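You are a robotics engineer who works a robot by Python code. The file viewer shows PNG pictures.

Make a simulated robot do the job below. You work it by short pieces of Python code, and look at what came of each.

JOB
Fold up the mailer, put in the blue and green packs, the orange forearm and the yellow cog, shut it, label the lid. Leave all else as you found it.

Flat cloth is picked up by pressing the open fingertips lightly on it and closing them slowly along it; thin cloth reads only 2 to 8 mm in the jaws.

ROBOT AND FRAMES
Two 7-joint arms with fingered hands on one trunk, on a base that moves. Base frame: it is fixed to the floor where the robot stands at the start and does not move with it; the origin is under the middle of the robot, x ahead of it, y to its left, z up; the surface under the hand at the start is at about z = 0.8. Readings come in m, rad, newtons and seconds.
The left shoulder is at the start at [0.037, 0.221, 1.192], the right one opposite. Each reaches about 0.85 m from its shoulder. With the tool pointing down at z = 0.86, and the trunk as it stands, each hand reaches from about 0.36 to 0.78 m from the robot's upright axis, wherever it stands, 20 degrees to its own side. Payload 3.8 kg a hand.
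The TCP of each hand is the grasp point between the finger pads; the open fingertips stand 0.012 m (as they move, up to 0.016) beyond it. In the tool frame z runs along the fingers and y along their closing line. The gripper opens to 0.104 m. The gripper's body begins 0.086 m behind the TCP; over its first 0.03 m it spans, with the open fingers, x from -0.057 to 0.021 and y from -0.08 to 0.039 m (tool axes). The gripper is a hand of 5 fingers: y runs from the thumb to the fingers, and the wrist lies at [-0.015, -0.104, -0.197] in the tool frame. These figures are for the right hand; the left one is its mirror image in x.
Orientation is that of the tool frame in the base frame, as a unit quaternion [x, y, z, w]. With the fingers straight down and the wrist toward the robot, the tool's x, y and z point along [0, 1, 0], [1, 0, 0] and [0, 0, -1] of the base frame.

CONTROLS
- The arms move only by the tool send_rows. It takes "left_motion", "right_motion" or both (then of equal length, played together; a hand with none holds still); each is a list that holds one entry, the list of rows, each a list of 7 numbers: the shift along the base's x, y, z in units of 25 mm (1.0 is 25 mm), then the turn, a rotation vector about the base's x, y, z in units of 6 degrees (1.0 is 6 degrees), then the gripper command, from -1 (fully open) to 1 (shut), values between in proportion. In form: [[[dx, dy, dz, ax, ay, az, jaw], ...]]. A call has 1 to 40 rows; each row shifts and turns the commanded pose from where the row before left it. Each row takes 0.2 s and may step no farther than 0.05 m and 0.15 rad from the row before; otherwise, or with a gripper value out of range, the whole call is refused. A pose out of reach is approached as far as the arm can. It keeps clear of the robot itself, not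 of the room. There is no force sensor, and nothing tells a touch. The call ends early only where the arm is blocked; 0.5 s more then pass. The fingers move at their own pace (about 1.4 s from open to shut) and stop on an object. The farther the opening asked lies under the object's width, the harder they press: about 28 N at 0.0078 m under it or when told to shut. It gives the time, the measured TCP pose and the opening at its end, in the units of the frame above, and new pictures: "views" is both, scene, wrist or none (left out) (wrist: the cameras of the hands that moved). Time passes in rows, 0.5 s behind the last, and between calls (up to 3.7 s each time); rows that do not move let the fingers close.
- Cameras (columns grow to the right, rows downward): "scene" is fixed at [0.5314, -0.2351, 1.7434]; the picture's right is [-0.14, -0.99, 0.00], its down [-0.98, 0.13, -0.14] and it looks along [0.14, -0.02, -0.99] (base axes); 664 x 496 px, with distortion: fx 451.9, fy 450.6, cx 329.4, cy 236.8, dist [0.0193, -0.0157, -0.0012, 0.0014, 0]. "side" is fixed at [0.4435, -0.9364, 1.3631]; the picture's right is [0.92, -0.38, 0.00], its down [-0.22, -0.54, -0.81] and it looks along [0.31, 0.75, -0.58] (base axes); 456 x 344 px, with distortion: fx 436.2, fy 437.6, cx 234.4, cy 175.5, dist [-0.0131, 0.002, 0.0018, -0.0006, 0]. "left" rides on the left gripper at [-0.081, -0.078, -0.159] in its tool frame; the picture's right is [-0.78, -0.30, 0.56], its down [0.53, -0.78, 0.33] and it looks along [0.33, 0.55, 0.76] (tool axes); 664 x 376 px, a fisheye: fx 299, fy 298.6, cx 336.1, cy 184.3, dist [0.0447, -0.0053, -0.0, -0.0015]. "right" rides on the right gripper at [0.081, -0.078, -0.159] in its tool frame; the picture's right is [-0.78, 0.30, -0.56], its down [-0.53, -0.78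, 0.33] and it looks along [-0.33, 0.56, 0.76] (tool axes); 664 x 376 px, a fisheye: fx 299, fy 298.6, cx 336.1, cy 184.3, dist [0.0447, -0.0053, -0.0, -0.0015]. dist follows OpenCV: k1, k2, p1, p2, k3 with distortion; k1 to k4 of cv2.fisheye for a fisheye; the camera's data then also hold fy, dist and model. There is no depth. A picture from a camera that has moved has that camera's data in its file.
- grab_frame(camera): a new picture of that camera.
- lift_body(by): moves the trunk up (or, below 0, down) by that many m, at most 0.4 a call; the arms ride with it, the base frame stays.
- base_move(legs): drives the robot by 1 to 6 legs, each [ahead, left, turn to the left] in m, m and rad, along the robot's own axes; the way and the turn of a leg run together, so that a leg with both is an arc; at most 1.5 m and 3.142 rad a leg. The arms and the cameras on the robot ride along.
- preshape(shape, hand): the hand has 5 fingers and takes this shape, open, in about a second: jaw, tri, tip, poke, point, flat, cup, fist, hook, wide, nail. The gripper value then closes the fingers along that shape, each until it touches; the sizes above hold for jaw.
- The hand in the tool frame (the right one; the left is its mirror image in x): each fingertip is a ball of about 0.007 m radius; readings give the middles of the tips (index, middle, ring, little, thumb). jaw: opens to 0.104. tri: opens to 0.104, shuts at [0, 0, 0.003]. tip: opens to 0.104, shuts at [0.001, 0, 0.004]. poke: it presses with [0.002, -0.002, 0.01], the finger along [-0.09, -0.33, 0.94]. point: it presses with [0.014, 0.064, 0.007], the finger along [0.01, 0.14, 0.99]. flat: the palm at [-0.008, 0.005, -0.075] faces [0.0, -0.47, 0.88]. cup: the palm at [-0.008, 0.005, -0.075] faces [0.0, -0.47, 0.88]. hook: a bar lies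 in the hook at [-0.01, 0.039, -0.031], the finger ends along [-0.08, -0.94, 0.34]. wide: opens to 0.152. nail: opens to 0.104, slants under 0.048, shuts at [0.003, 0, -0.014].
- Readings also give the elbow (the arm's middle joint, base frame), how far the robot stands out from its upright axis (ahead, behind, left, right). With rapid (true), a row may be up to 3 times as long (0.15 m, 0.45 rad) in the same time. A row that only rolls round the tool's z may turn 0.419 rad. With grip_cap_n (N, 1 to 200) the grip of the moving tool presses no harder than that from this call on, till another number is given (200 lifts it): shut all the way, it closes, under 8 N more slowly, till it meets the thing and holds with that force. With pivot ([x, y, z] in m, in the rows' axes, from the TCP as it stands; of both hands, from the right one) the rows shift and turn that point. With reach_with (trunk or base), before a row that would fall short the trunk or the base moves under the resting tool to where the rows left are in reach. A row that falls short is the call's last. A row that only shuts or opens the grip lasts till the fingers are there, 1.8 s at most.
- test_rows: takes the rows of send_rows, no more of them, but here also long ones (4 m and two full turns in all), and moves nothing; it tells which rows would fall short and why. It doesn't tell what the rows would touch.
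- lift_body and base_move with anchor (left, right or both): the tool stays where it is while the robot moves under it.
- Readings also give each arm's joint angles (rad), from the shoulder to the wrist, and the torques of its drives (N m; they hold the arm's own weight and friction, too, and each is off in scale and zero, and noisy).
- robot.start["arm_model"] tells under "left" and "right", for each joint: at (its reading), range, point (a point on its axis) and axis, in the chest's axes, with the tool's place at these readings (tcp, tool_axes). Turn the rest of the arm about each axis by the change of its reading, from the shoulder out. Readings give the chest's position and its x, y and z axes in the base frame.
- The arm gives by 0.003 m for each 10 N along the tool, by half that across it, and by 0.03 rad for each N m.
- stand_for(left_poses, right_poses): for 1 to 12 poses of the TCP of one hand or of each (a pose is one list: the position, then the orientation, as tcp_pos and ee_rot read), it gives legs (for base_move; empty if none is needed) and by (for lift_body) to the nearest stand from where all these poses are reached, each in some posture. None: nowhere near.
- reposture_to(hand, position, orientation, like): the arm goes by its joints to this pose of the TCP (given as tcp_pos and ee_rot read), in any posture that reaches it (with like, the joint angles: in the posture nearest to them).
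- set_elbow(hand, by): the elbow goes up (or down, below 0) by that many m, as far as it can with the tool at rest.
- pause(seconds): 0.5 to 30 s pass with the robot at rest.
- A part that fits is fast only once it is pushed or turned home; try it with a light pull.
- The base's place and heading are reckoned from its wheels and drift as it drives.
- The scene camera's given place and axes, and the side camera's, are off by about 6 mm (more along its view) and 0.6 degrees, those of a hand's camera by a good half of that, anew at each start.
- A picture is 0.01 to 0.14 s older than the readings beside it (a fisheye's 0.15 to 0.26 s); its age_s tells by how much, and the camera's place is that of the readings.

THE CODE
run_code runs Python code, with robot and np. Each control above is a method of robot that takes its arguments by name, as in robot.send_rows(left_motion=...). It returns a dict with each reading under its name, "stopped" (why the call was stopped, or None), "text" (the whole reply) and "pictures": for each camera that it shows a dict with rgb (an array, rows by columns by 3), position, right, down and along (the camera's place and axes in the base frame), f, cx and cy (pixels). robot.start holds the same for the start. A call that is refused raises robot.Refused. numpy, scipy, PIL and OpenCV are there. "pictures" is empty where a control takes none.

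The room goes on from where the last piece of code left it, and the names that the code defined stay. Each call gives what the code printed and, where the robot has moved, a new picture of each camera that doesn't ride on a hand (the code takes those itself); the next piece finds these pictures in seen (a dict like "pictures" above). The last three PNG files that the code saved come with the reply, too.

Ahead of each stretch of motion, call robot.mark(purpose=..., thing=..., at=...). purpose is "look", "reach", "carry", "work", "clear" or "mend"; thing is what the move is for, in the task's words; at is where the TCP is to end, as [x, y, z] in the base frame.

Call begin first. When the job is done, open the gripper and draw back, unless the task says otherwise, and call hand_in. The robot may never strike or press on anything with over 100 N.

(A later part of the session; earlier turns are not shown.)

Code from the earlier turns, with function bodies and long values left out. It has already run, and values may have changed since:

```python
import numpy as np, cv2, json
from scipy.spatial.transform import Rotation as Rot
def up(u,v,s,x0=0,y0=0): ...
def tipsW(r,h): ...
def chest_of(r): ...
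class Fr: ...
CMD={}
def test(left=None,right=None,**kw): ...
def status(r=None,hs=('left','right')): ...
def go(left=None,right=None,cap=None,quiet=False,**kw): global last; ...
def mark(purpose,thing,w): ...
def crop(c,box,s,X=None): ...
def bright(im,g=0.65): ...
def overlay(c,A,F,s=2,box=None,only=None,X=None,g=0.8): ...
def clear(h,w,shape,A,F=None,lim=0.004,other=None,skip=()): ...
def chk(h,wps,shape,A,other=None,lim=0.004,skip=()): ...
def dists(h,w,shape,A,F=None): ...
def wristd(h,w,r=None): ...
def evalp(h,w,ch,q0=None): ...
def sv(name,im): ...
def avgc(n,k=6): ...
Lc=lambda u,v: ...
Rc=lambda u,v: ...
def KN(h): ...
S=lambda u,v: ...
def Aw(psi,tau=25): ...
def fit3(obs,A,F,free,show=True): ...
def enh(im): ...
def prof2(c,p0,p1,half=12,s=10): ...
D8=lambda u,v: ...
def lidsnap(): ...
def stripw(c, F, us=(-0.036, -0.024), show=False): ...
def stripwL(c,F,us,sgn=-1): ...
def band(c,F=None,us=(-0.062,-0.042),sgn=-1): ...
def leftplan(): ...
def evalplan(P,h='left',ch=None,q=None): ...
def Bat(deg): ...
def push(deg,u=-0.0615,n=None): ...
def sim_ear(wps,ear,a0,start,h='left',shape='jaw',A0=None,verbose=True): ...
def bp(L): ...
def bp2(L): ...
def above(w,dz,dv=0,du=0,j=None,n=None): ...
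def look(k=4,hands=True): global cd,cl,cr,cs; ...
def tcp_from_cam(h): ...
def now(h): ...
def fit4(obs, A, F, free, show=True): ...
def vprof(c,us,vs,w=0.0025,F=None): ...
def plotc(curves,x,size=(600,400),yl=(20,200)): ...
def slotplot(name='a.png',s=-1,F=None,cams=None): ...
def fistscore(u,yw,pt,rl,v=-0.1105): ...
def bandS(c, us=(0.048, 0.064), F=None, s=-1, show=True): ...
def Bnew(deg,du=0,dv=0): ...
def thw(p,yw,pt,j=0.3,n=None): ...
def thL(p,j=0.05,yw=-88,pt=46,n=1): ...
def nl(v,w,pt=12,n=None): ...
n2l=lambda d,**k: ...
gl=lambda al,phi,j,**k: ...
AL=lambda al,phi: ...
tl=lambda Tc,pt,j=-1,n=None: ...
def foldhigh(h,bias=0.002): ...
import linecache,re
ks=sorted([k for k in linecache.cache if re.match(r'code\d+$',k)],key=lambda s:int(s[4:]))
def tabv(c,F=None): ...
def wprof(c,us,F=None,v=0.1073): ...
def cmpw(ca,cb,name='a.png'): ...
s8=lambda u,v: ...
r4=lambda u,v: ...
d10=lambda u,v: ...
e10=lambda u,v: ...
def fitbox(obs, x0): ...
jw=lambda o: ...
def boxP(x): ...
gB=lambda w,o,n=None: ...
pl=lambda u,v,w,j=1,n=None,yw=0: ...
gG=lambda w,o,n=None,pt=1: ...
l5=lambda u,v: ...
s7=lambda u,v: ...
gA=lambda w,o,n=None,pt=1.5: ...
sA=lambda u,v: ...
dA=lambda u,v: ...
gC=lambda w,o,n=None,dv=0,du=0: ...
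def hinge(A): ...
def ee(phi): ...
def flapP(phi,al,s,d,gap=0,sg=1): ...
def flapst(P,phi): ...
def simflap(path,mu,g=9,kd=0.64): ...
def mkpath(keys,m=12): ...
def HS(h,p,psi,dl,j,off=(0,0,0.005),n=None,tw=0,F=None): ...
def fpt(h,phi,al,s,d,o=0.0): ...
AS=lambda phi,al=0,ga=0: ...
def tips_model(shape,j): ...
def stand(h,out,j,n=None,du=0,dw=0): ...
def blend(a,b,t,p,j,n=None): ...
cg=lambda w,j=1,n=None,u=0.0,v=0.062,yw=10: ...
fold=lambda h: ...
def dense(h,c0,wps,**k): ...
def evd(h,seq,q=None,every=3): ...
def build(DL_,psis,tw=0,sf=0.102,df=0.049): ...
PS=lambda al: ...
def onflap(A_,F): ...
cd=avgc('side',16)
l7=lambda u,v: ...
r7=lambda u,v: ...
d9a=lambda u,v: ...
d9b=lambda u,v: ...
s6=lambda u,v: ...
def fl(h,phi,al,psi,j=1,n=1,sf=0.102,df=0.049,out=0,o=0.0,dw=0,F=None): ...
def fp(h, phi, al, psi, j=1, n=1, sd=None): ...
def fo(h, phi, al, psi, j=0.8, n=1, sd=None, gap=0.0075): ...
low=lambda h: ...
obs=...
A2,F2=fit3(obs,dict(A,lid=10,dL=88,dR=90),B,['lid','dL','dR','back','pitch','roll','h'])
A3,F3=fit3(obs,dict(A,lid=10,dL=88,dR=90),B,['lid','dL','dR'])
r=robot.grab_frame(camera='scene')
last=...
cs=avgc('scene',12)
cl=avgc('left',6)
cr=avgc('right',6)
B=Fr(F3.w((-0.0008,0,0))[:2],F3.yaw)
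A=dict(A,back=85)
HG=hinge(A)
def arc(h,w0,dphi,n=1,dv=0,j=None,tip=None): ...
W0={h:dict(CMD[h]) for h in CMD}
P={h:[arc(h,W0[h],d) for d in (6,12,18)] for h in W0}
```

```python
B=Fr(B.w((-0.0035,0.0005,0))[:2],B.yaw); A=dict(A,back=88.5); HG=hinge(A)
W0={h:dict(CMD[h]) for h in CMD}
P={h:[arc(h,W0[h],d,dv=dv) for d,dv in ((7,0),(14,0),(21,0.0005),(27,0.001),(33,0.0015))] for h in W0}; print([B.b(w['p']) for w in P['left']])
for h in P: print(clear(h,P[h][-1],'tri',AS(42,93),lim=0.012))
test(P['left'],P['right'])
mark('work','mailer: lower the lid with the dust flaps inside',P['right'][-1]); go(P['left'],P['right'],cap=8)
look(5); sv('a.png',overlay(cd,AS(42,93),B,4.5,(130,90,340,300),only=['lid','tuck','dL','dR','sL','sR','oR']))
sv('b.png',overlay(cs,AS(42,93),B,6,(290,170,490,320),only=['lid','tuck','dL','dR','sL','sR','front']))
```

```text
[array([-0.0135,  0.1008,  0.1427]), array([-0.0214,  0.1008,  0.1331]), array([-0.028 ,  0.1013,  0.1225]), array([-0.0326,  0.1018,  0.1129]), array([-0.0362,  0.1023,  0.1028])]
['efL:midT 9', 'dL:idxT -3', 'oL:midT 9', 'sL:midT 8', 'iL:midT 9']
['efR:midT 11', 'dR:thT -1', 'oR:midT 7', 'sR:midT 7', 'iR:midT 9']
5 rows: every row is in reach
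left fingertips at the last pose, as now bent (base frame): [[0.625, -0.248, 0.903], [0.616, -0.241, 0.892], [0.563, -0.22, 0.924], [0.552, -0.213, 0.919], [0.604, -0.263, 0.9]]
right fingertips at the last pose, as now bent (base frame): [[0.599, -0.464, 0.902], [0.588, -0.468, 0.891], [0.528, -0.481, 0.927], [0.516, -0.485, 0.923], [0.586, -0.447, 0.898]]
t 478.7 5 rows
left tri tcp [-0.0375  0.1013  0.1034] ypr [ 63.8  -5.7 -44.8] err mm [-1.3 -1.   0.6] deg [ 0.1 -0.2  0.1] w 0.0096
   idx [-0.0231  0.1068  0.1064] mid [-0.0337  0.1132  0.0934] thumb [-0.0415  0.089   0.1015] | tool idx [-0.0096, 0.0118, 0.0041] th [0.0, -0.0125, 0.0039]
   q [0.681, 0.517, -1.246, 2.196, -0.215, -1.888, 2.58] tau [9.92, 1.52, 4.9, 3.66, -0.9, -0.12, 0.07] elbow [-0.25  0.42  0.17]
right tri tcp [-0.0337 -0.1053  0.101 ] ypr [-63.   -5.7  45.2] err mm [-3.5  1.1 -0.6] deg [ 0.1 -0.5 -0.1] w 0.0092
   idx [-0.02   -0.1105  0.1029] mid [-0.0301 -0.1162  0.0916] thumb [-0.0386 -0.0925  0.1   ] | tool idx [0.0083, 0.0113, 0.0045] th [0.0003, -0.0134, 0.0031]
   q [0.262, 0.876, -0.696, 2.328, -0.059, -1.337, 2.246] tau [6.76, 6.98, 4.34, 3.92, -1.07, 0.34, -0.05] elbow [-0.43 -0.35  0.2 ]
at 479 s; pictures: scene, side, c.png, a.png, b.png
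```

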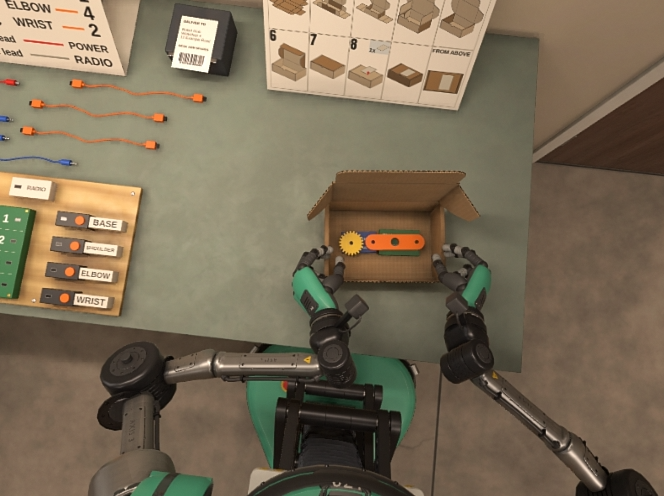

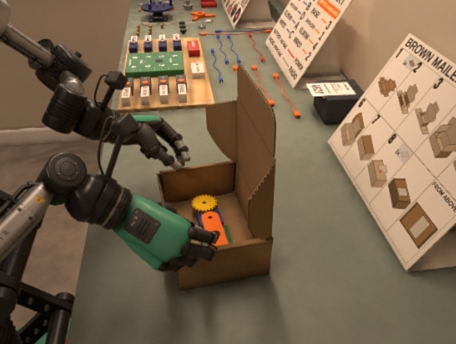

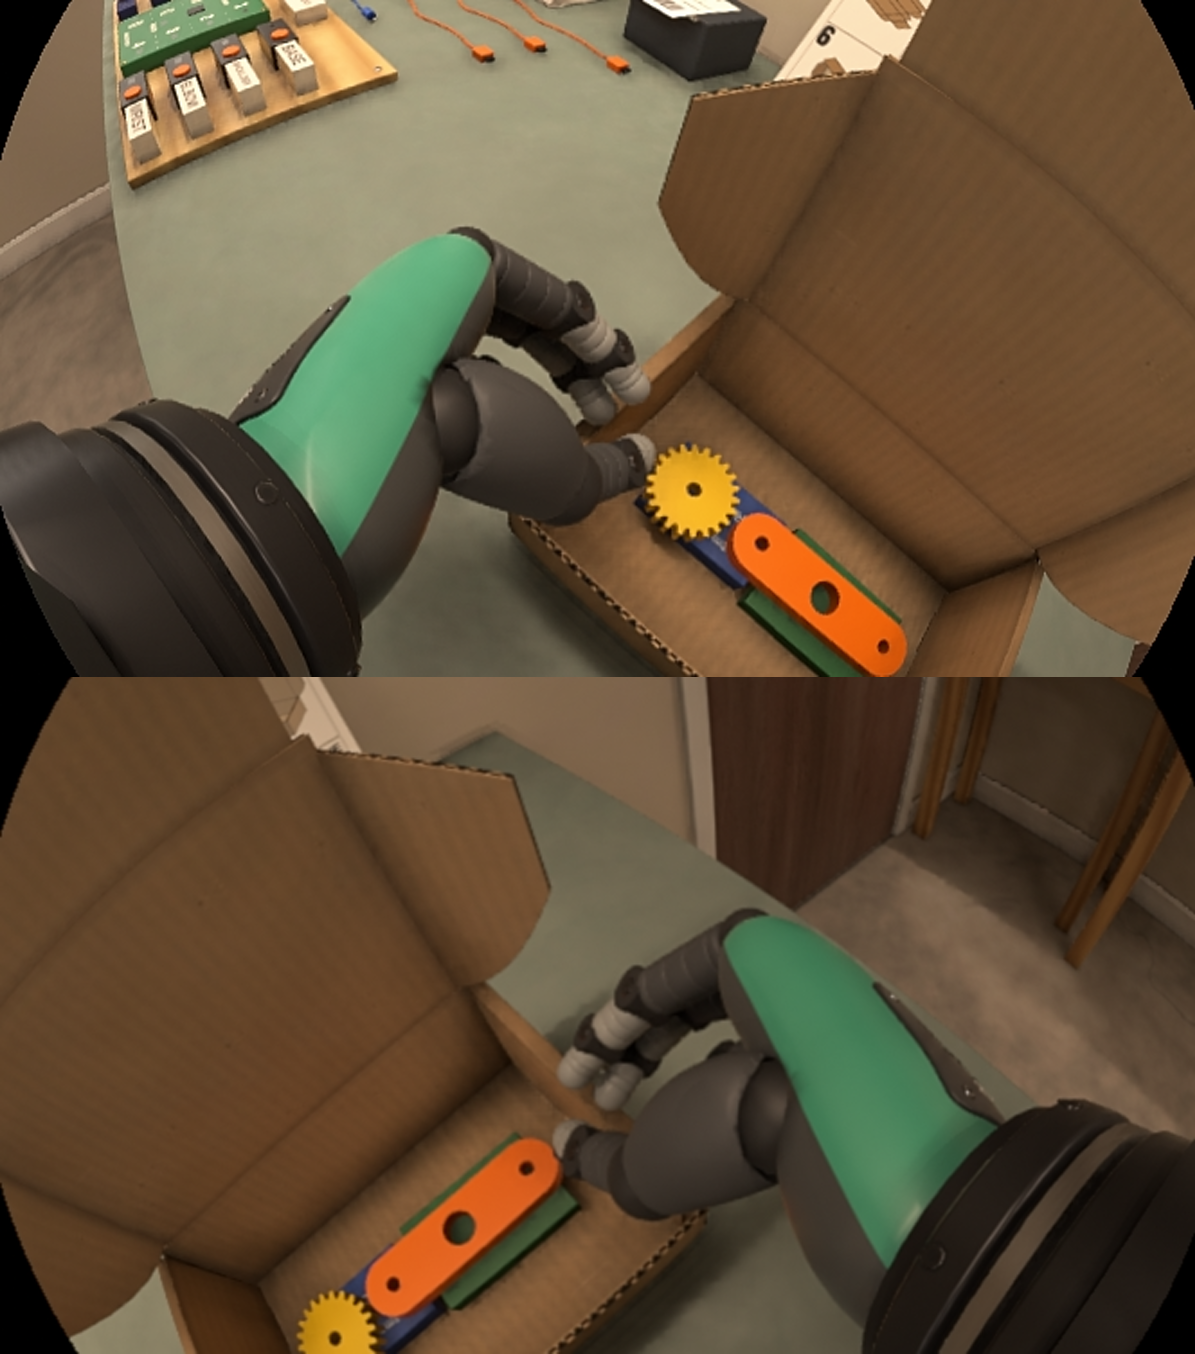

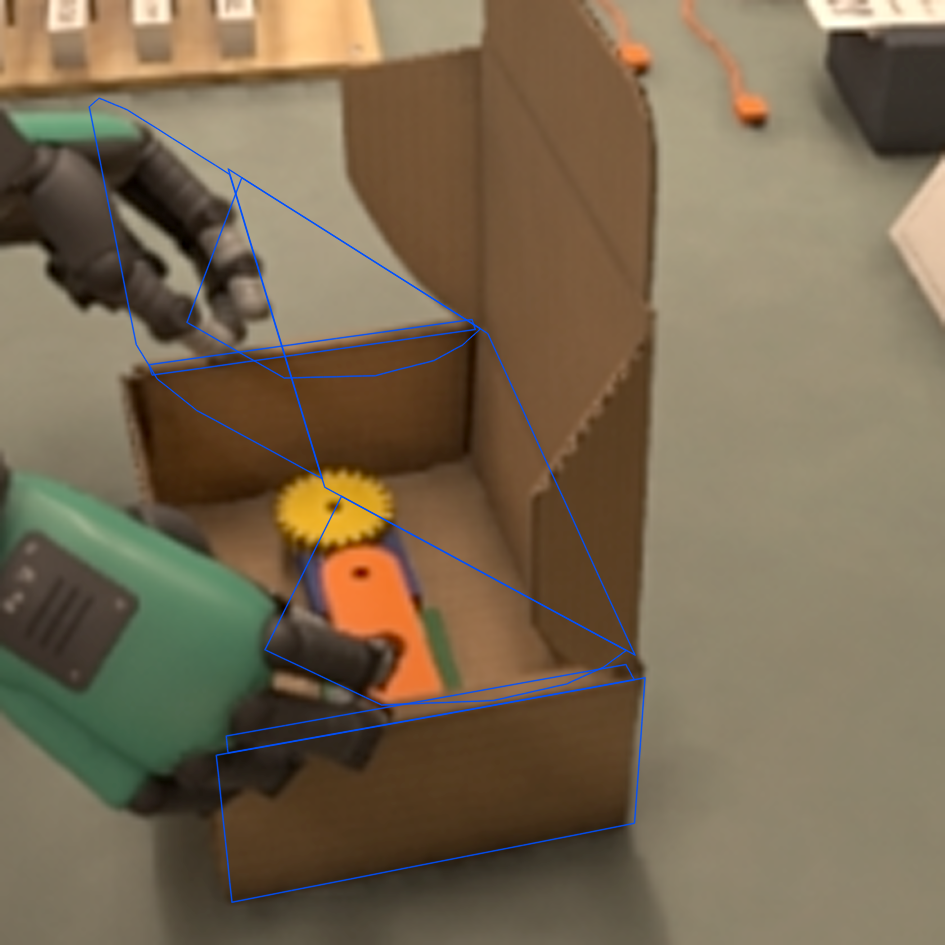

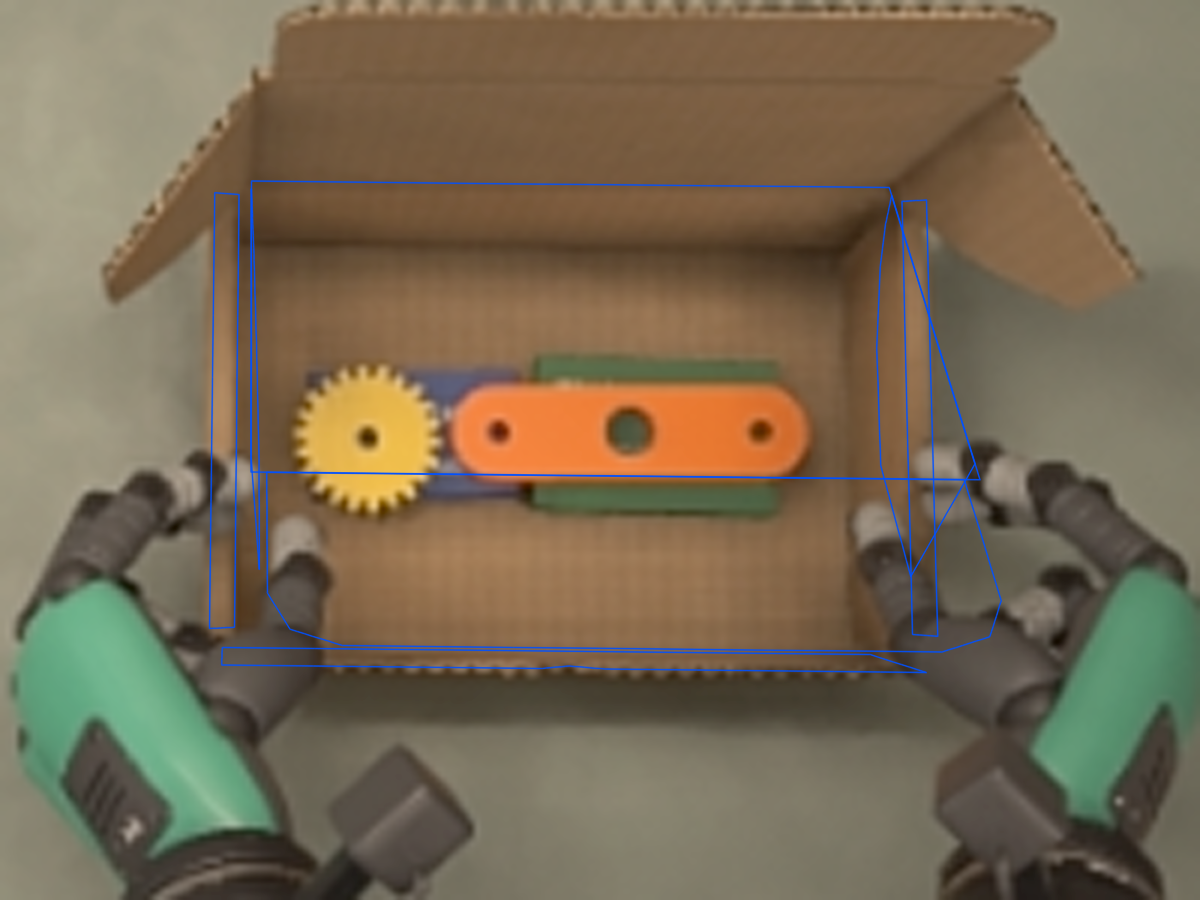

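```python
s6b=lambda u,v: up(u,v,6,290,170); d45=lambda u,v: up(u,v,4.5,130,90)
obs=[(cs,'lid',(0.293,0.1045),s6b(256,72)),(cs,'lid',(0.293,-0.1045),s6b(1017,80)),(cs,'dR',(0.2645,-0.17),s6b(1140,274)),(cs,'dL',(0.2645,0.17),s6b(103,272)),(cs,'dR',(0.212,-0.17),s6b(1080,310)),(cs,'dL',(0.212,0.17),s6b(113,300)),
(cl,'lid',(0.293,0.1045),Lc(887,57)),(cl,'dL',(0.2645,0.17),Lc(692,98)),(cl,'dL',(0.212,0.17),Lc(659,204)),(cl,'lid',(0.148,0.1045),Lc(752,302)),(cl,'lid',(0.148,-0.1045),Lc(1032,545)),(cl,'base',(0.0737,-0.1075),Lc(948,590)),(cl,'base',(0.0737,0.1075),Lc(700,374)),
(cr,'lid',(0.293,-0.1045),Rc(307,736)),(cr,'dR',(0.2645,-0.17),Rc(513,777)),(cr,'dR',(0.212,-0.17),Rc(550,888)),(cr,'base',(0.0737,0.1075),Rc(258,1281)),(cr,'lid',(0.148,0.1045),Rc(172,1248)),
(cd,'oR',(0.0755,-0.1165),d45(629,826)),(cd,'oR',(-0.0755,-0.1165),d45(222,902)),(cd,'oL',(-0.0755,0.191),d45(140,366)),(cd,'lid',(0.293,-0.1045),d45(654,312))]
A3,F3=fit3(obs,dict(A,lid=10,dL=53,dR=53),B,['lid','dL','dR','back'])
B=F3; A=A3; HG=hinge(A); print('phi',180-A['back']-A['lid'],HG)
sv('a.png',overlay(cl,A,B,2,only=['lid','tuck','dL','dR','sL','sR','front','back'])); sv('b.png',overlay(cr,A,B,2,only=['lid','tuck','dL','dR','sL','sR','front','back']))
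sv('c.png',overlay(cs,A,B,6,(290,160,490,310),only=['lid','tuck','dL','dR','sL','sR','front']))
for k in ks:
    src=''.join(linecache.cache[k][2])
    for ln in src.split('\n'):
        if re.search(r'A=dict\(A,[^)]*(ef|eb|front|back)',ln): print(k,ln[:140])
```

```text
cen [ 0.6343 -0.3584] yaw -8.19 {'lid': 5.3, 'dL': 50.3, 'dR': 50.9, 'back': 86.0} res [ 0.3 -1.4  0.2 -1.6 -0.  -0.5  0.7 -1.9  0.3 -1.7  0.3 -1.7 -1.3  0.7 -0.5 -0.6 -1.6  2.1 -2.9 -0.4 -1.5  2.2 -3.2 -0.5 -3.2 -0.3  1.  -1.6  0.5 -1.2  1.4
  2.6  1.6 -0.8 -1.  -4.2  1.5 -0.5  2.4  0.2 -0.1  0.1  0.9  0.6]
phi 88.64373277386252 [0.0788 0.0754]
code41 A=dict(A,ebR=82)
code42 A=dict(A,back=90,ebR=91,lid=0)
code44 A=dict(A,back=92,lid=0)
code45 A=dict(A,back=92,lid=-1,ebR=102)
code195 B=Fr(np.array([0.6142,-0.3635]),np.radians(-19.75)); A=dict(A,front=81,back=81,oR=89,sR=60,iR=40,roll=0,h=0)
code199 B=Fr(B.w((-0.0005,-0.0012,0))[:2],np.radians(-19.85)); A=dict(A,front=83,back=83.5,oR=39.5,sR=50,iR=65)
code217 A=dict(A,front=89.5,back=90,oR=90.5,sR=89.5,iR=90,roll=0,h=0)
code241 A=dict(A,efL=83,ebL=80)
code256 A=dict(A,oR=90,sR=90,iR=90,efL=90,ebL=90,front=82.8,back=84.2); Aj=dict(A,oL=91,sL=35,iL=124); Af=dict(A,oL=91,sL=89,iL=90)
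at 479 s; pictures: a.png, b.png, c.png
```

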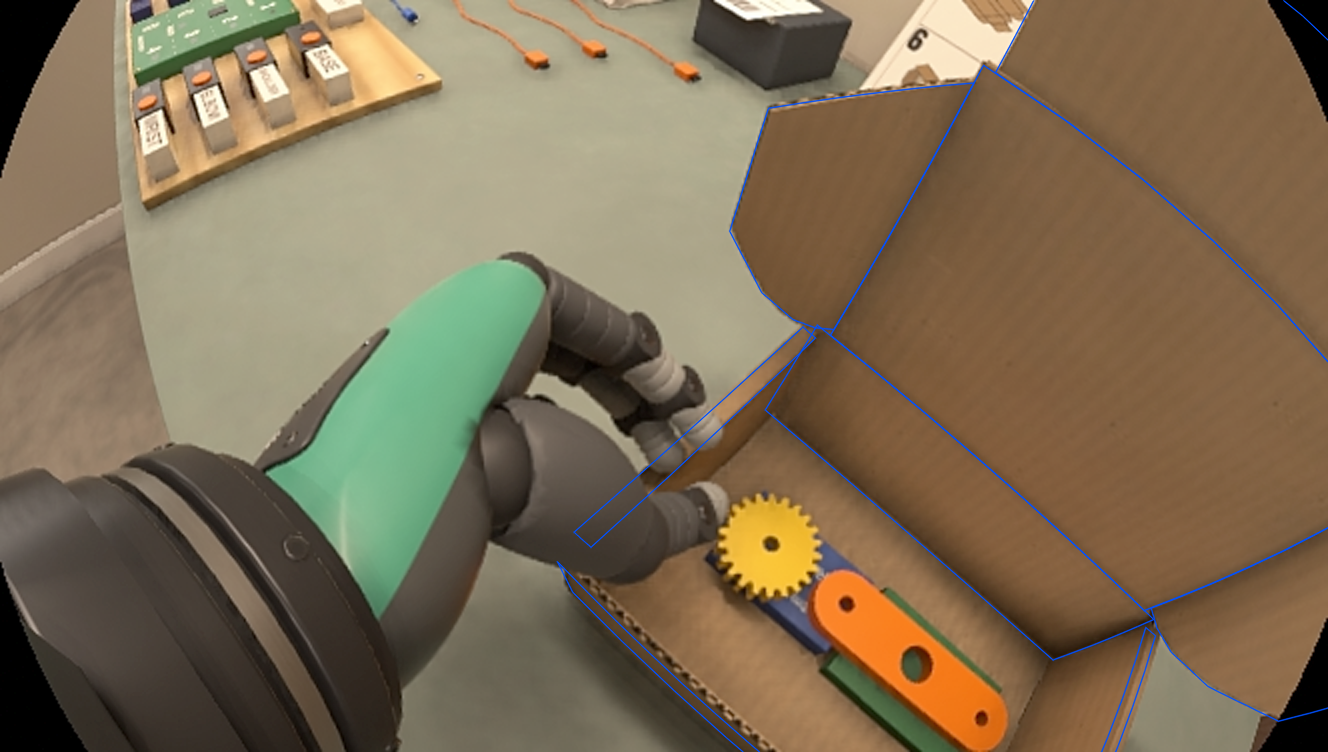

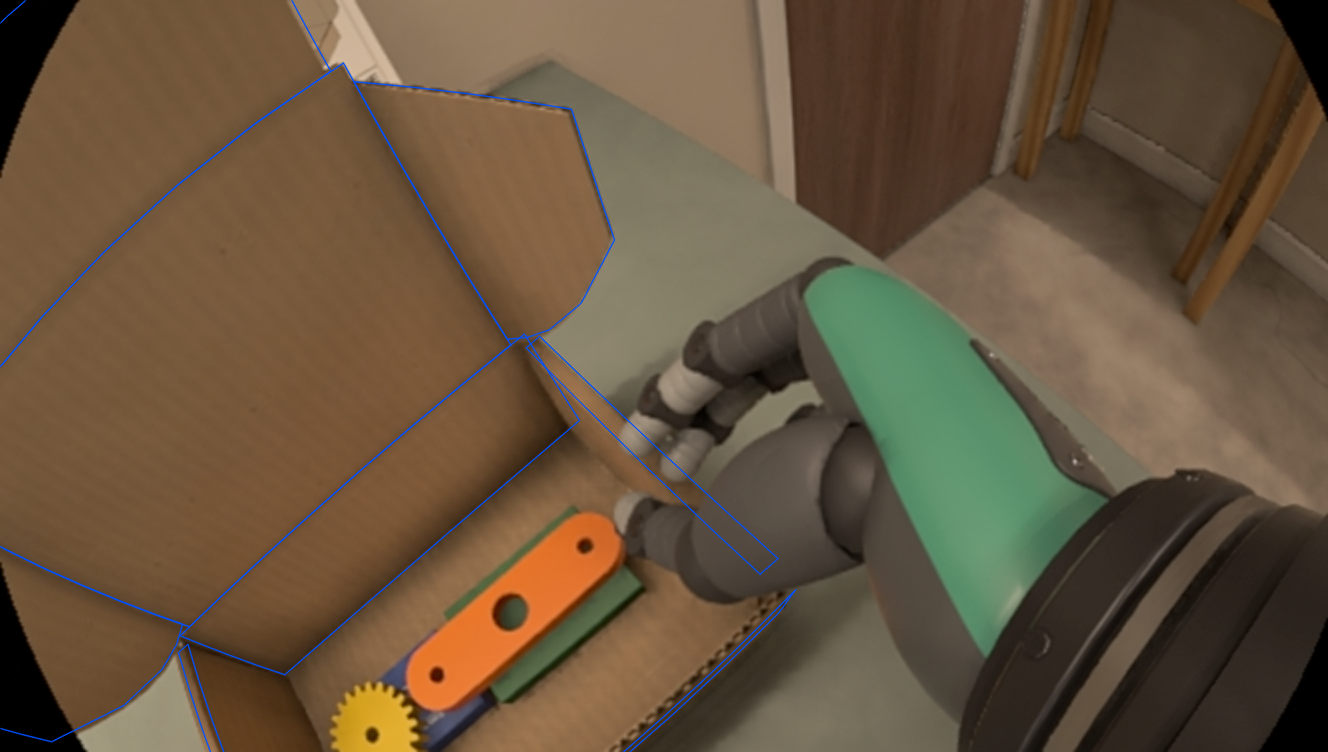

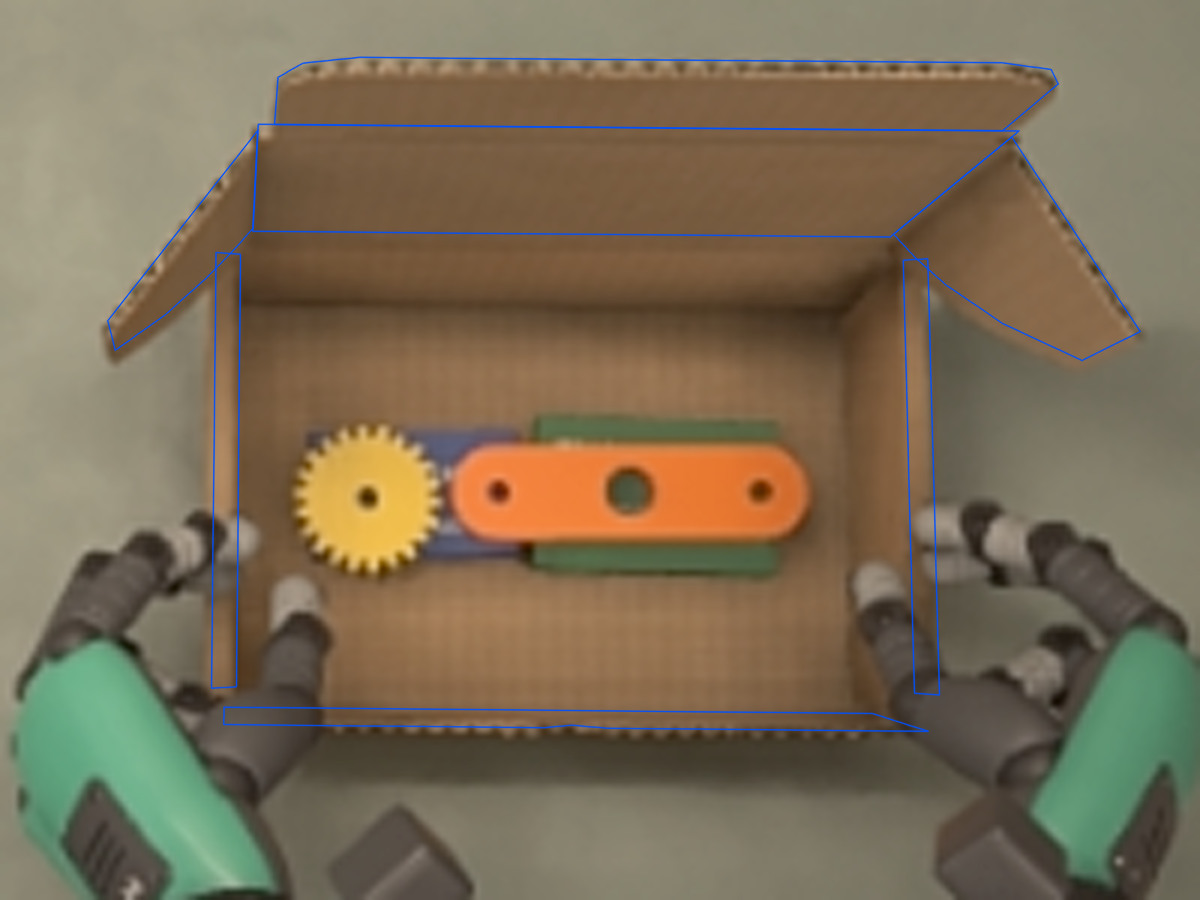

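```python
def cgp(h,phi,al,j,psi=117,dl=45,tw=0,st=0.105,dt=0.042,rho=1.0,out=0,n=1,o=0.008,cor=None,phi0=88):
    w=HS(h,(0,0,0),psi,dl,j,tw=tw); Rm=B.R@Rot.from_euler('y',-(phi0-phi)*rho,degrees=True).as_matrix()@B.R.T@w['R']
    th=tips_model('tri',j)[4]; p=B.w(fpt(h,phi,al,st,dt,o)+(np.zeros(3) if cor is None else cor))-Rm@th-out*Rm[:,2]
    return dict(p=p,R=Rm,j=j,n=n,off=np.zeros(3))
def onlid(h,w,phi):
    T=tips_model('tri',w['j'])[:2]*[1 if h=='right' else -1,1,1]; Q=B.b(T@w['R'].T+w['p']); e1,e2=ee(phi); q=Q[:,[0,2]]-HG
    return np.c_[q@e1,np.abs(Q[:,1]),-(q@e2)]
def jfit(h,phi,al,**k):
    js=np.arange(-0.3,0.7,0.01); return js[np.argmin([abs(onlid(h,cgp(h,phi,al,j,**k),phi)[:,2].min()-0.008) for j in js])]
for psi,dl,tw in ((110,45,0),(117,45,0),(122,45,0),(117,35,0),(117,55,0),(117,45,-12),(110,45,-15),(110,35,-15)):
    k=dict(psi=psi,dl=dl,tw=tw); j=jfit('right',88,96,**k); o=[]
    for phi,al in ((88,51),(88,72),(88,96),(42,94)):
        w=cgp('right',phi,al,j,**k); nm,D=dists('right',w,'tri',AS(phi,al)); m=~np.isin(nm,['idxT','midT','thT'])
        kk=min(D,key=lambda k_:D[k_][m].min()); o.append(f'{kk}:{nm[m][D[kk][m].argmin()]}{D[kk][m].min()*1000:.0f}')
    print(k,'j',round(j,2),o,(onlid('right',cgp('right',88,96,j,**k),88)*1000).round(0).tolist(),'start',(onlid('right',cgp('right',88,51,j,**k),88)*1000).round(0).tolist(),[round(wristd(h,cgp(h,p_,a_,j,**k)),2) for h in ('left','right') for p_,a_ in ((88,51),(42,94))])
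```

```text
{'psi': 110, 'dl': 45, 'tw': 0} j 0.2 ['dR:thP8', 'lid:idxM11', 'lid:idxM6', 'lid:idxM7'] [[108.0, 82.0, 8.0], [96.0, 93.0, 12.0]] start [[108.0, 111.0, 23.0], [96.0, 122.0, 27.0]] [np.float64(0.46), np.float64(0.35), np.float64(0.53), np.float64(0.42)]
{'psi': 117, 'dl': 45, 'tw': 0} j 0.12 ['dR:thP10', 'lid:idxM12', 'lid:idxM7', 'lid:idxM7'] [[108.0, 74.0, 8.0], [96.0, 84.0, 13.0]] start [[108.0, 103.0, 23.0], [96.0, 114.0, 28.0]] [np.float64(0.48), np.float64(0.35), np.float64(0.55), np.float64(0.42)]
{'psi': 122, 'dl': 45, 'tw': 0} j 0.05 ['dR:thP11', 'lid:idxM12', 'lid:idxM7', 'lid:idxM7'] [[108.0, 68.0, 8.0], [96.0, 78.0, 14.0]] start [[108.0, 97.0, 23.0], [96.0, 107.0, 29.0]] [np.float64(0.49), np.float64(0.36), np.float64(0.57), np.float64(0.43)]
{'psi': 117, 'dl': 35, 'tw': 0} j 0.13 ['dR:thP12', 'lid:idxM13', 'lid:idxM8', 'lid:idxM8'] [[109.0, 75.0, 8.0], [95.0, 84.0, 12.0]] start [[109.0, 104.0, 23.0], [95.0, 113.0, 27.0]] [np.float64(0.49), np.float64(0.38), np.float64(0.57), np.float64(0.46)]
{'psi': 117, 'dl': 55, 'tw': 0} j 0.11 ['dR:thP7', 'dR:thP10', 'lid:idxM6', 'lid:idxM6'] [[106.0, 73.0, 8.0], [97.0, 85.0, 14.0]] start [[106.0, 102.0, 23.0], [97.0, 114.0, 29.0]] [np.float64(0.46), np.float64(0.33), np.float64(0.53), np.float64(0.39)]
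{'psi': 117, 'dl': 45, 'tw': -12} j -0.03 ['dR:thP12', 'lid:idxM11', 'lid:idxM6', 'lid:idxM6'] [[118.0, 63.0, 8.0], [106.0, 72.0, 16.0]] start [[118.0, 92.0, 23.0], [106.0, 101.0, 31.0]] [np.float64(0.49), np.float64(0.37), np.float64(0.57), np.float64(0.44)]
{'psi': 110, 'dl': 45, 'tw': -15} j 0.04 ['dR:thP10', 'lid:idxM10', 'lid:idxM5', 'lid:idxM6'] [[119.0, 70.0, 8.0], [108.0, 79.0, 16.0]] start [[119.0, 99.0, 23.0], [108.0, 108.0, 31.0]] [np.float64(0.47), np.float64(0.36), np.float64(0.55), np.float64(0.44)]
{'psi': 110, 'dl': 35, 'tw': -15} j 0.07 ['dR:thP12', 'lid:idxM11', 'lid:idxM6', 'lid:idxM6'] [[122.0, 73.0, 8.0], [109.0, 80.0, 15.0]] start [[122.0, 102.0, 23.0], [109.0, 109.0, 30.0]] [np.float64(0.48), np.float64(0.39), np.float64(0.57), np.float64(0.47)]
at 479 s; pictures: none, as the robot has not moved
```

```python
GK=dict(psi=112,dl=45); JG=round(jfit('right',88,96,**GK),2); print(JG)
COR={'left':np.array([0.002,0,0.001]),'right':np.array([0.0015,0,0.001])}
def tr(h):
    s=1 if h=='left' else -1
    return [HS(h,(-0.032,s*0.140,0.120),50,45,0.6,tw=5,n=2),HS(h,(-0.002,s*0.192,0.165),79,45,0.3,tw=3,n=4),HS(h,(0.050,s*0.186,0.203),104,45,JG,tw=1,n=3),cgp(h,88.5,51,JG,out=0.022,cor=COR[h],n=1,**GK),cgp(h,88.5,51,JG,out=0.004,cor=COR[h],n=1,**GK)]
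def fd(h): return [cgp(h,88.5,a_,JG,cor=COR[h],**GK) for a_ in (62,74,85,95)]
def dn(h): return [cgp(h,p_,95,JG,cor=COR[h],**GK) for p_ in (80,72,64,56,48,40)]
for h in ('left','right'):
    chk(h,tr(h),'tri',A,lim=0.008)
    q=None; ch=chest_of(last); Q=[]
    for w in dense(h,CMD[h],[dict(w,n=None) for w in tr(h)+fd(h)+dn(h)],step=0.025,rot=0.1): e=evalp(h,w,ch,q); q=e[3]; Q.append([e[0],e[1],*q])
    Q=np.array(Q); print('  ',h,'err',Q[:,0].max().round(3),'margin',Q[:,1].min().round(2),'q6 max',Q[:,7].max().round(2),'qend',Q[-1,2:].round(1))
test(tr('left')+fd('left')+dn('left'),tr('right')+fd('right')+dn('right'));
```

```text
0.18
12 ['dL:thT 2']
   left err 0.0 margin 0.08 q6 max -0.17 qend [ 0.2  0.9 -0.6  2.1  0.5 -0.2  0.6]
12 ['dR:thT 2']
   right err 0.0 margin 0.16 q6 max -0.56 qend [ 0.1  0.7 -0.1  1.9  2.  -0.7 -1. ]
24 rows: every row is in reach
left fingertips at the last pose, as now bent (base frame): [[0.637, -0.271, 0.941], [0.651, -0.262, 0.936], [0.639, -0.202, 0.958], [0.646, -0.19, 0.958], [0.63, -0.254, 0.921]]
right fingertips at the last pose, as now bent (base frame): [[0.613, -0.443, 0.939], [0.623, -0.455, 0.935], [0.595, -0.51, 0.957], [0.598, -0.522, 0.957], [0.601, -0.457, 0.921]]
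at 479 s; pictures: scene, side
```

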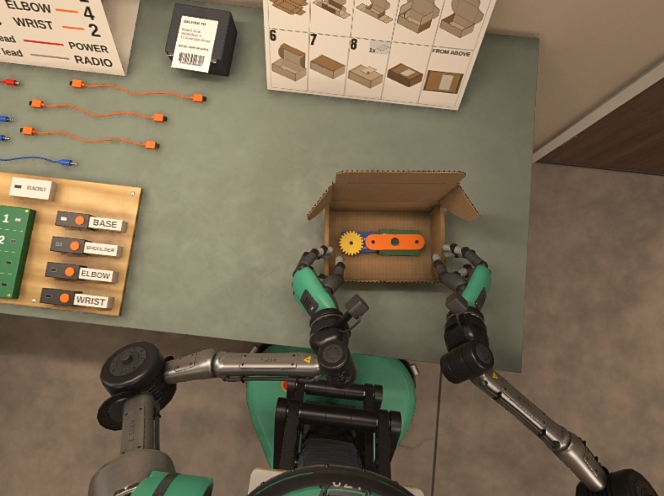

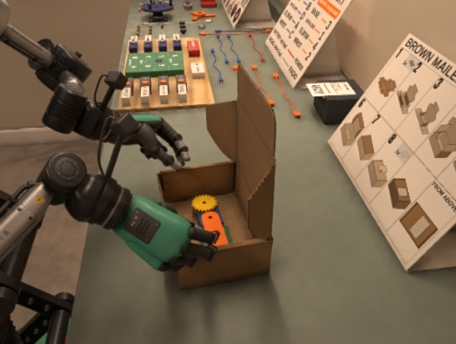

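```python
import inspect
look(4)
status()
for h in ('left','right'):
    for w in fd(h)[-1:]+dn(h):
        pass
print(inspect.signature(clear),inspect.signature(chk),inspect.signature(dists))
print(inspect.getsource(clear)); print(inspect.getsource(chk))
```

```text
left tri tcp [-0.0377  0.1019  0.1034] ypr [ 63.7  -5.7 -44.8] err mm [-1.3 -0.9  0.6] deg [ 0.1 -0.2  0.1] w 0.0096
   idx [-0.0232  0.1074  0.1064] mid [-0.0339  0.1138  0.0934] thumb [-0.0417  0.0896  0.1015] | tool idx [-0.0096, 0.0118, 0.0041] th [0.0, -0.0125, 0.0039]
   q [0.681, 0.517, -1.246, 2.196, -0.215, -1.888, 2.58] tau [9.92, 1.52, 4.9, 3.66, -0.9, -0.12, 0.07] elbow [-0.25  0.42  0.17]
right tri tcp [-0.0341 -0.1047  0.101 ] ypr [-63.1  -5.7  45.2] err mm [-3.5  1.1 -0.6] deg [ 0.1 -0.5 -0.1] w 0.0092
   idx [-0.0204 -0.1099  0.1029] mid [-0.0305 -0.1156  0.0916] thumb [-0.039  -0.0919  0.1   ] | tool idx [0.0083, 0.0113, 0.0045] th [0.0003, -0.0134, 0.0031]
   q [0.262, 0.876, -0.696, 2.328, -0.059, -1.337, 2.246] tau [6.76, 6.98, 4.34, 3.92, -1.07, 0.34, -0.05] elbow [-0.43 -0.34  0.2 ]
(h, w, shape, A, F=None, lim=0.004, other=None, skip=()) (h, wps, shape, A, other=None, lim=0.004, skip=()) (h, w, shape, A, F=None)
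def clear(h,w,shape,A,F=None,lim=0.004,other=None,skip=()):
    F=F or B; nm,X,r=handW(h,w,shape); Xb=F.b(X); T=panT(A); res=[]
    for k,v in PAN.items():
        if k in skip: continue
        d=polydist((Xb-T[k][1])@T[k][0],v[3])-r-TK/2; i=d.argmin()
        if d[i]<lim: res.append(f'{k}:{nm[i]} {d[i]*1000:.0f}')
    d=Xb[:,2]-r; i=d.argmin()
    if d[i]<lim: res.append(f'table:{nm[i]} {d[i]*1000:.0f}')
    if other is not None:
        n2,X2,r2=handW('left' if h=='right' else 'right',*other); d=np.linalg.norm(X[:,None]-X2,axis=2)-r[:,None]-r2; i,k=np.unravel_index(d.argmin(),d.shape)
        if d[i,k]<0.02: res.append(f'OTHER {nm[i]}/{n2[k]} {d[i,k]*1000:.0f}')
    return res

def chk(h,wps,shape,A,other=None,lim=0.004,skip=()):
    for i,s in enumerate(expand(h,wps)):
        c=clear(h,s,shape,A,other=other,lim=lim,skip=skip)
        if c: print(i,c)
at 479 s; pictures: a.png, b.png, c.png
```

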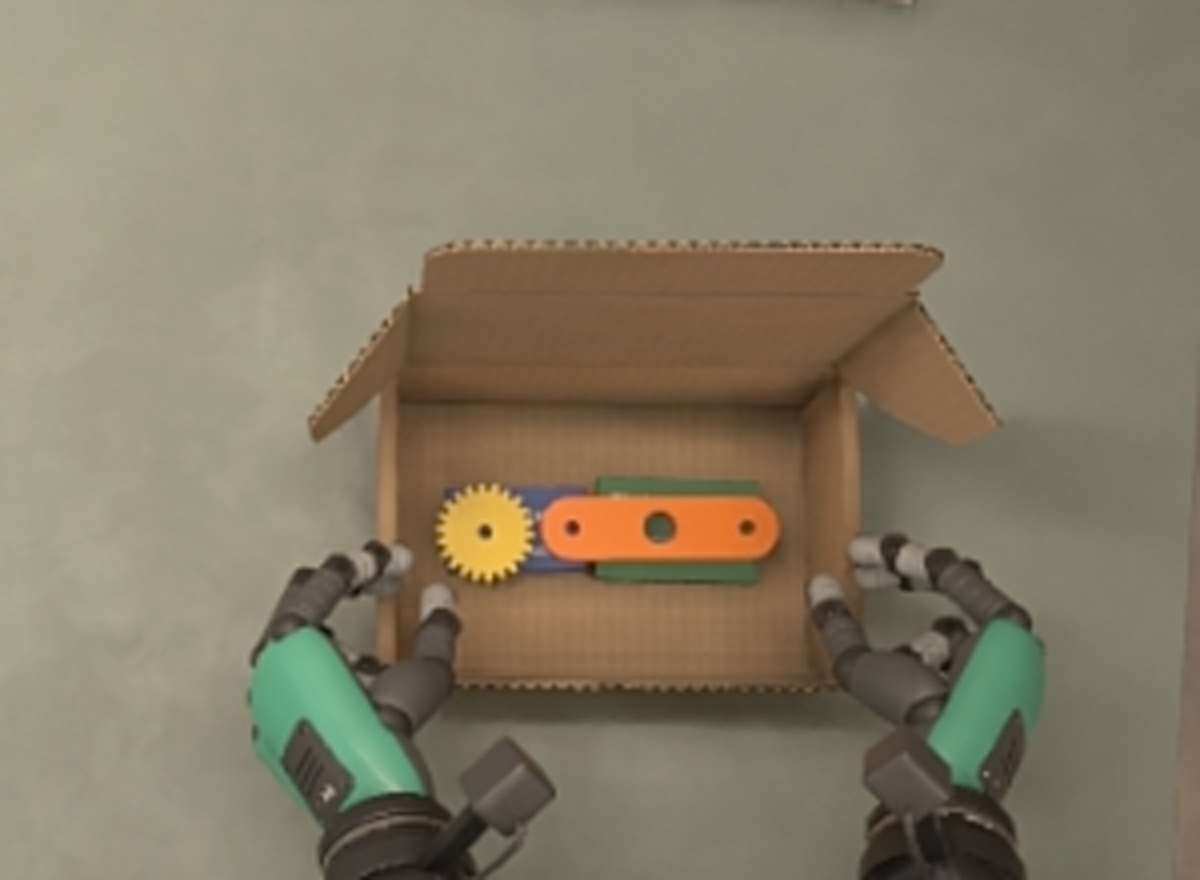

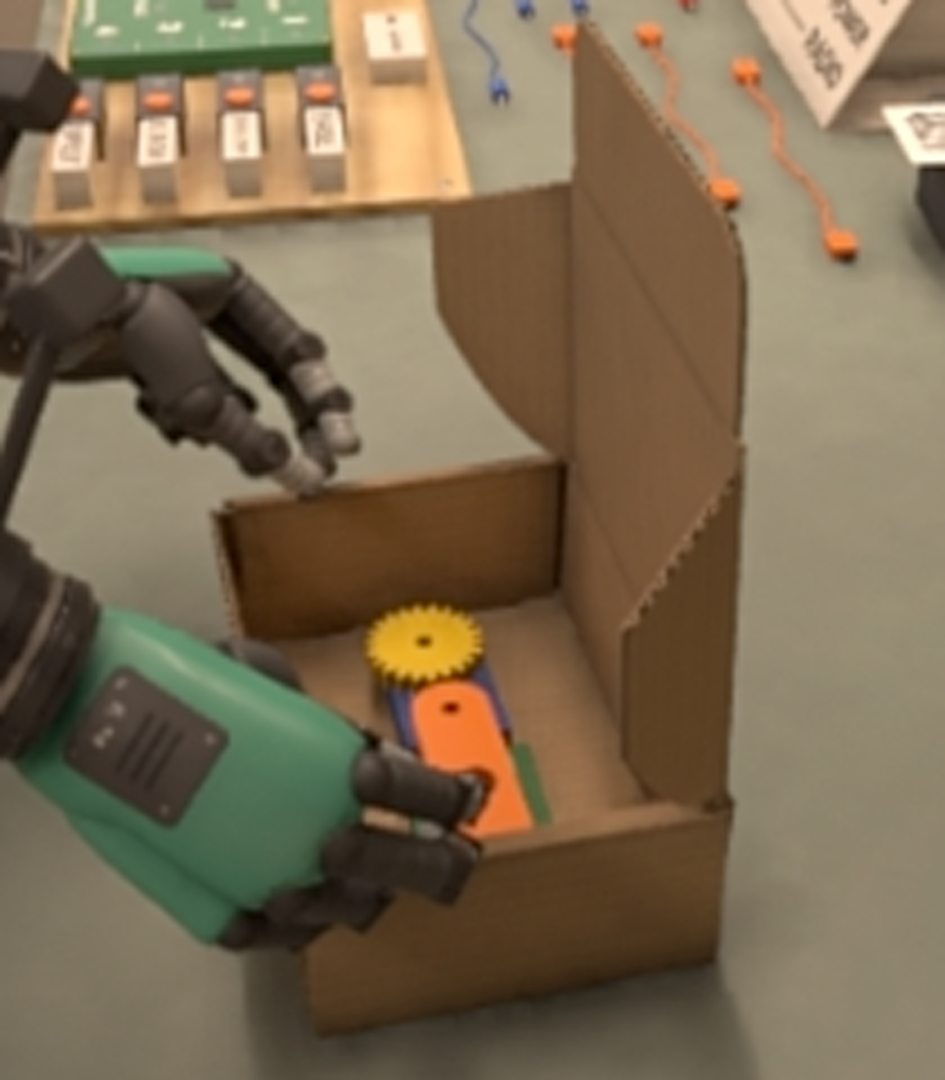

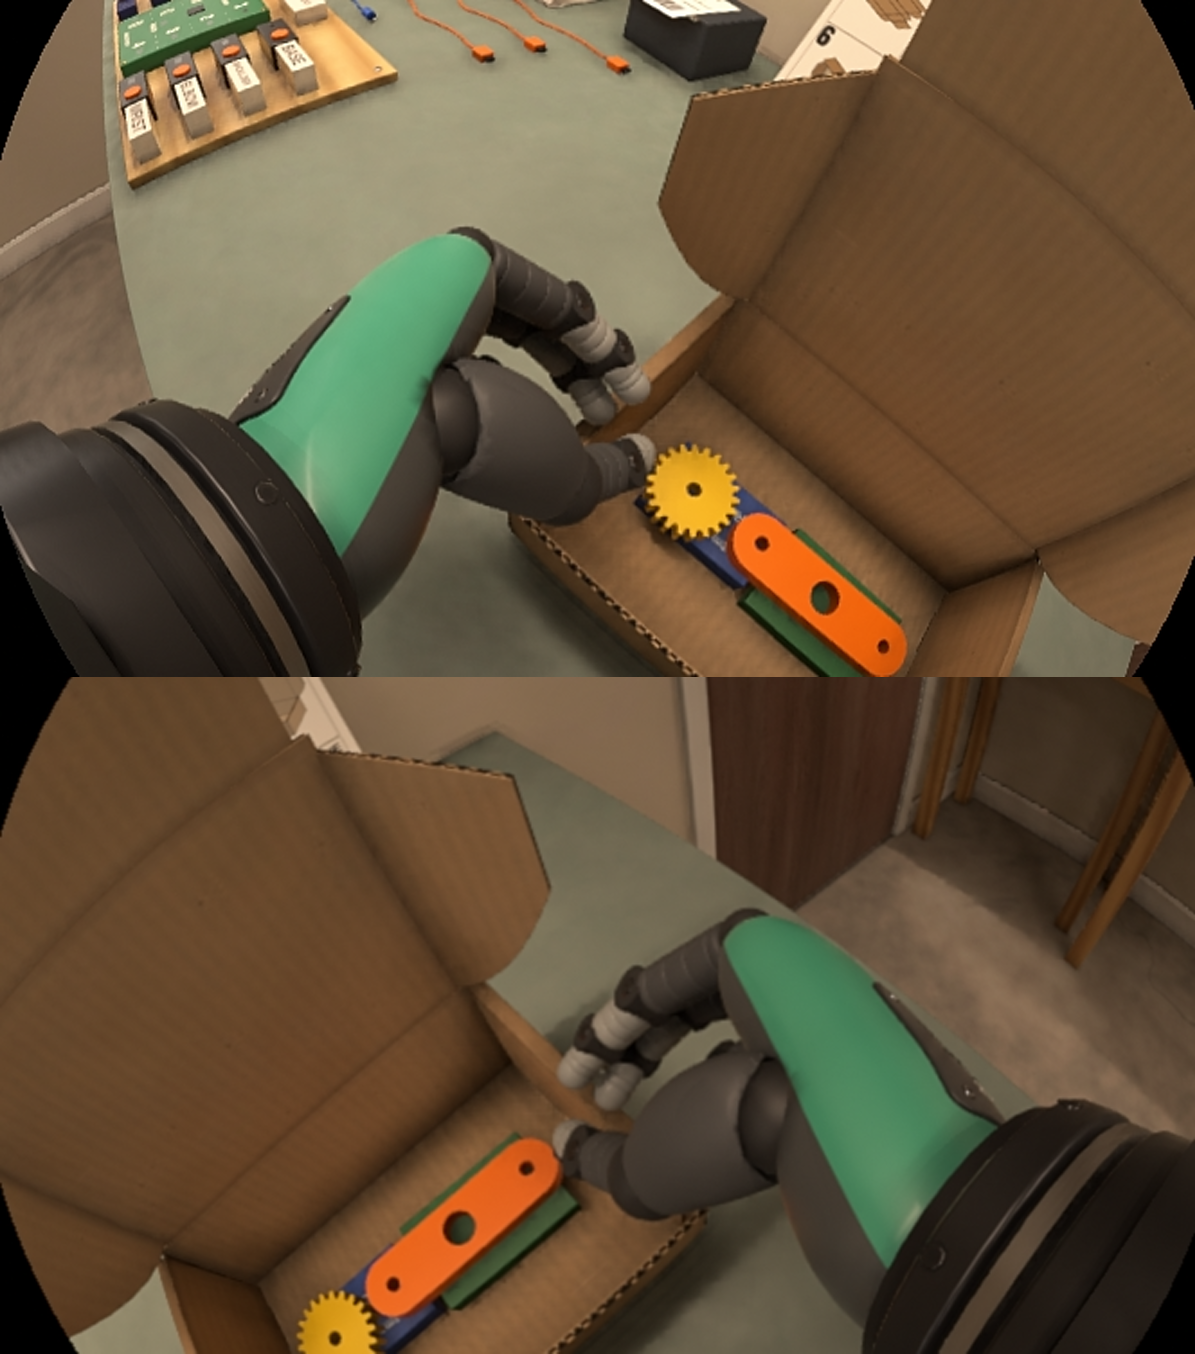

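```python
mark('mend','dust flaps of the mailer lid',tr('right')[-1])
go(tr('left'),tr('right'),cap=30)
look(4)
for h in ('left','right'):
    T=B.b(tipsW(last,h)); print(h,'thumb',T[4],'target',fpt(h,88.5,51,0.105,0.042,0.008))
```

```text
t 481.8 13 rows
left tri tcp [0.0787 0.1331 0.1844] ypr [-22.   -0.2 -45.1] err mm [-1.2  2.1 -1.3] deg [-0.  -0.4 -0.1] w 0.042
   idx [0.1013 0.1144 0.1885] mid [0.1058 0.1265 0.1743] thumb [0.0513 0.142  0.1821] | tool idx [-0.0091, 0.028, 0.0033] th [0.0002, -0.0287, 0.0031]
   q [1.093, 0.922, -1.059, 1.656, 1.724, -0.763, 0.436] tau [14.09, 4.68, 7.92, 1.45, 0.08, 0.76, 0.14] elbow [-0.22  0.51  0.3 ]
right tri tcp [ 0.0796 -0.1308  0.1857] ypr [21.8 -0.2 45.5] err mm [0.2 0.2 0. ] deg [ 0.4 -0.2 -0.1] w 0.0424
   idx [ 0.1018 -0.1118  0.1898] mid [ 0.1065 -0.1231  0.1774] thumb [ 0.0514 -0.1397  0.1835] | tool idx [0.0095, 0.0277, 0.0037] th [-0.0001, -0.0295, 0.0032]
   q [1.005, 0.716, -0.679, 1.215, 1.812, -1.246, -0.056] tau [14.21, 5.99, 5.93, 2.95, 0.78, 0.55, -0.03] elbow [-0.29 -0.32  0.27]
left thumb [0.0513 0.142  0.1821] target [0.0485 0.1371 0.1796]
right thumb [ 0.0514 -0.1397  0.1835] target [ 0.0485 -0.1371  0.1796]
at 482 s; pictures: scene, side, a.png, b.png, c.png
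```

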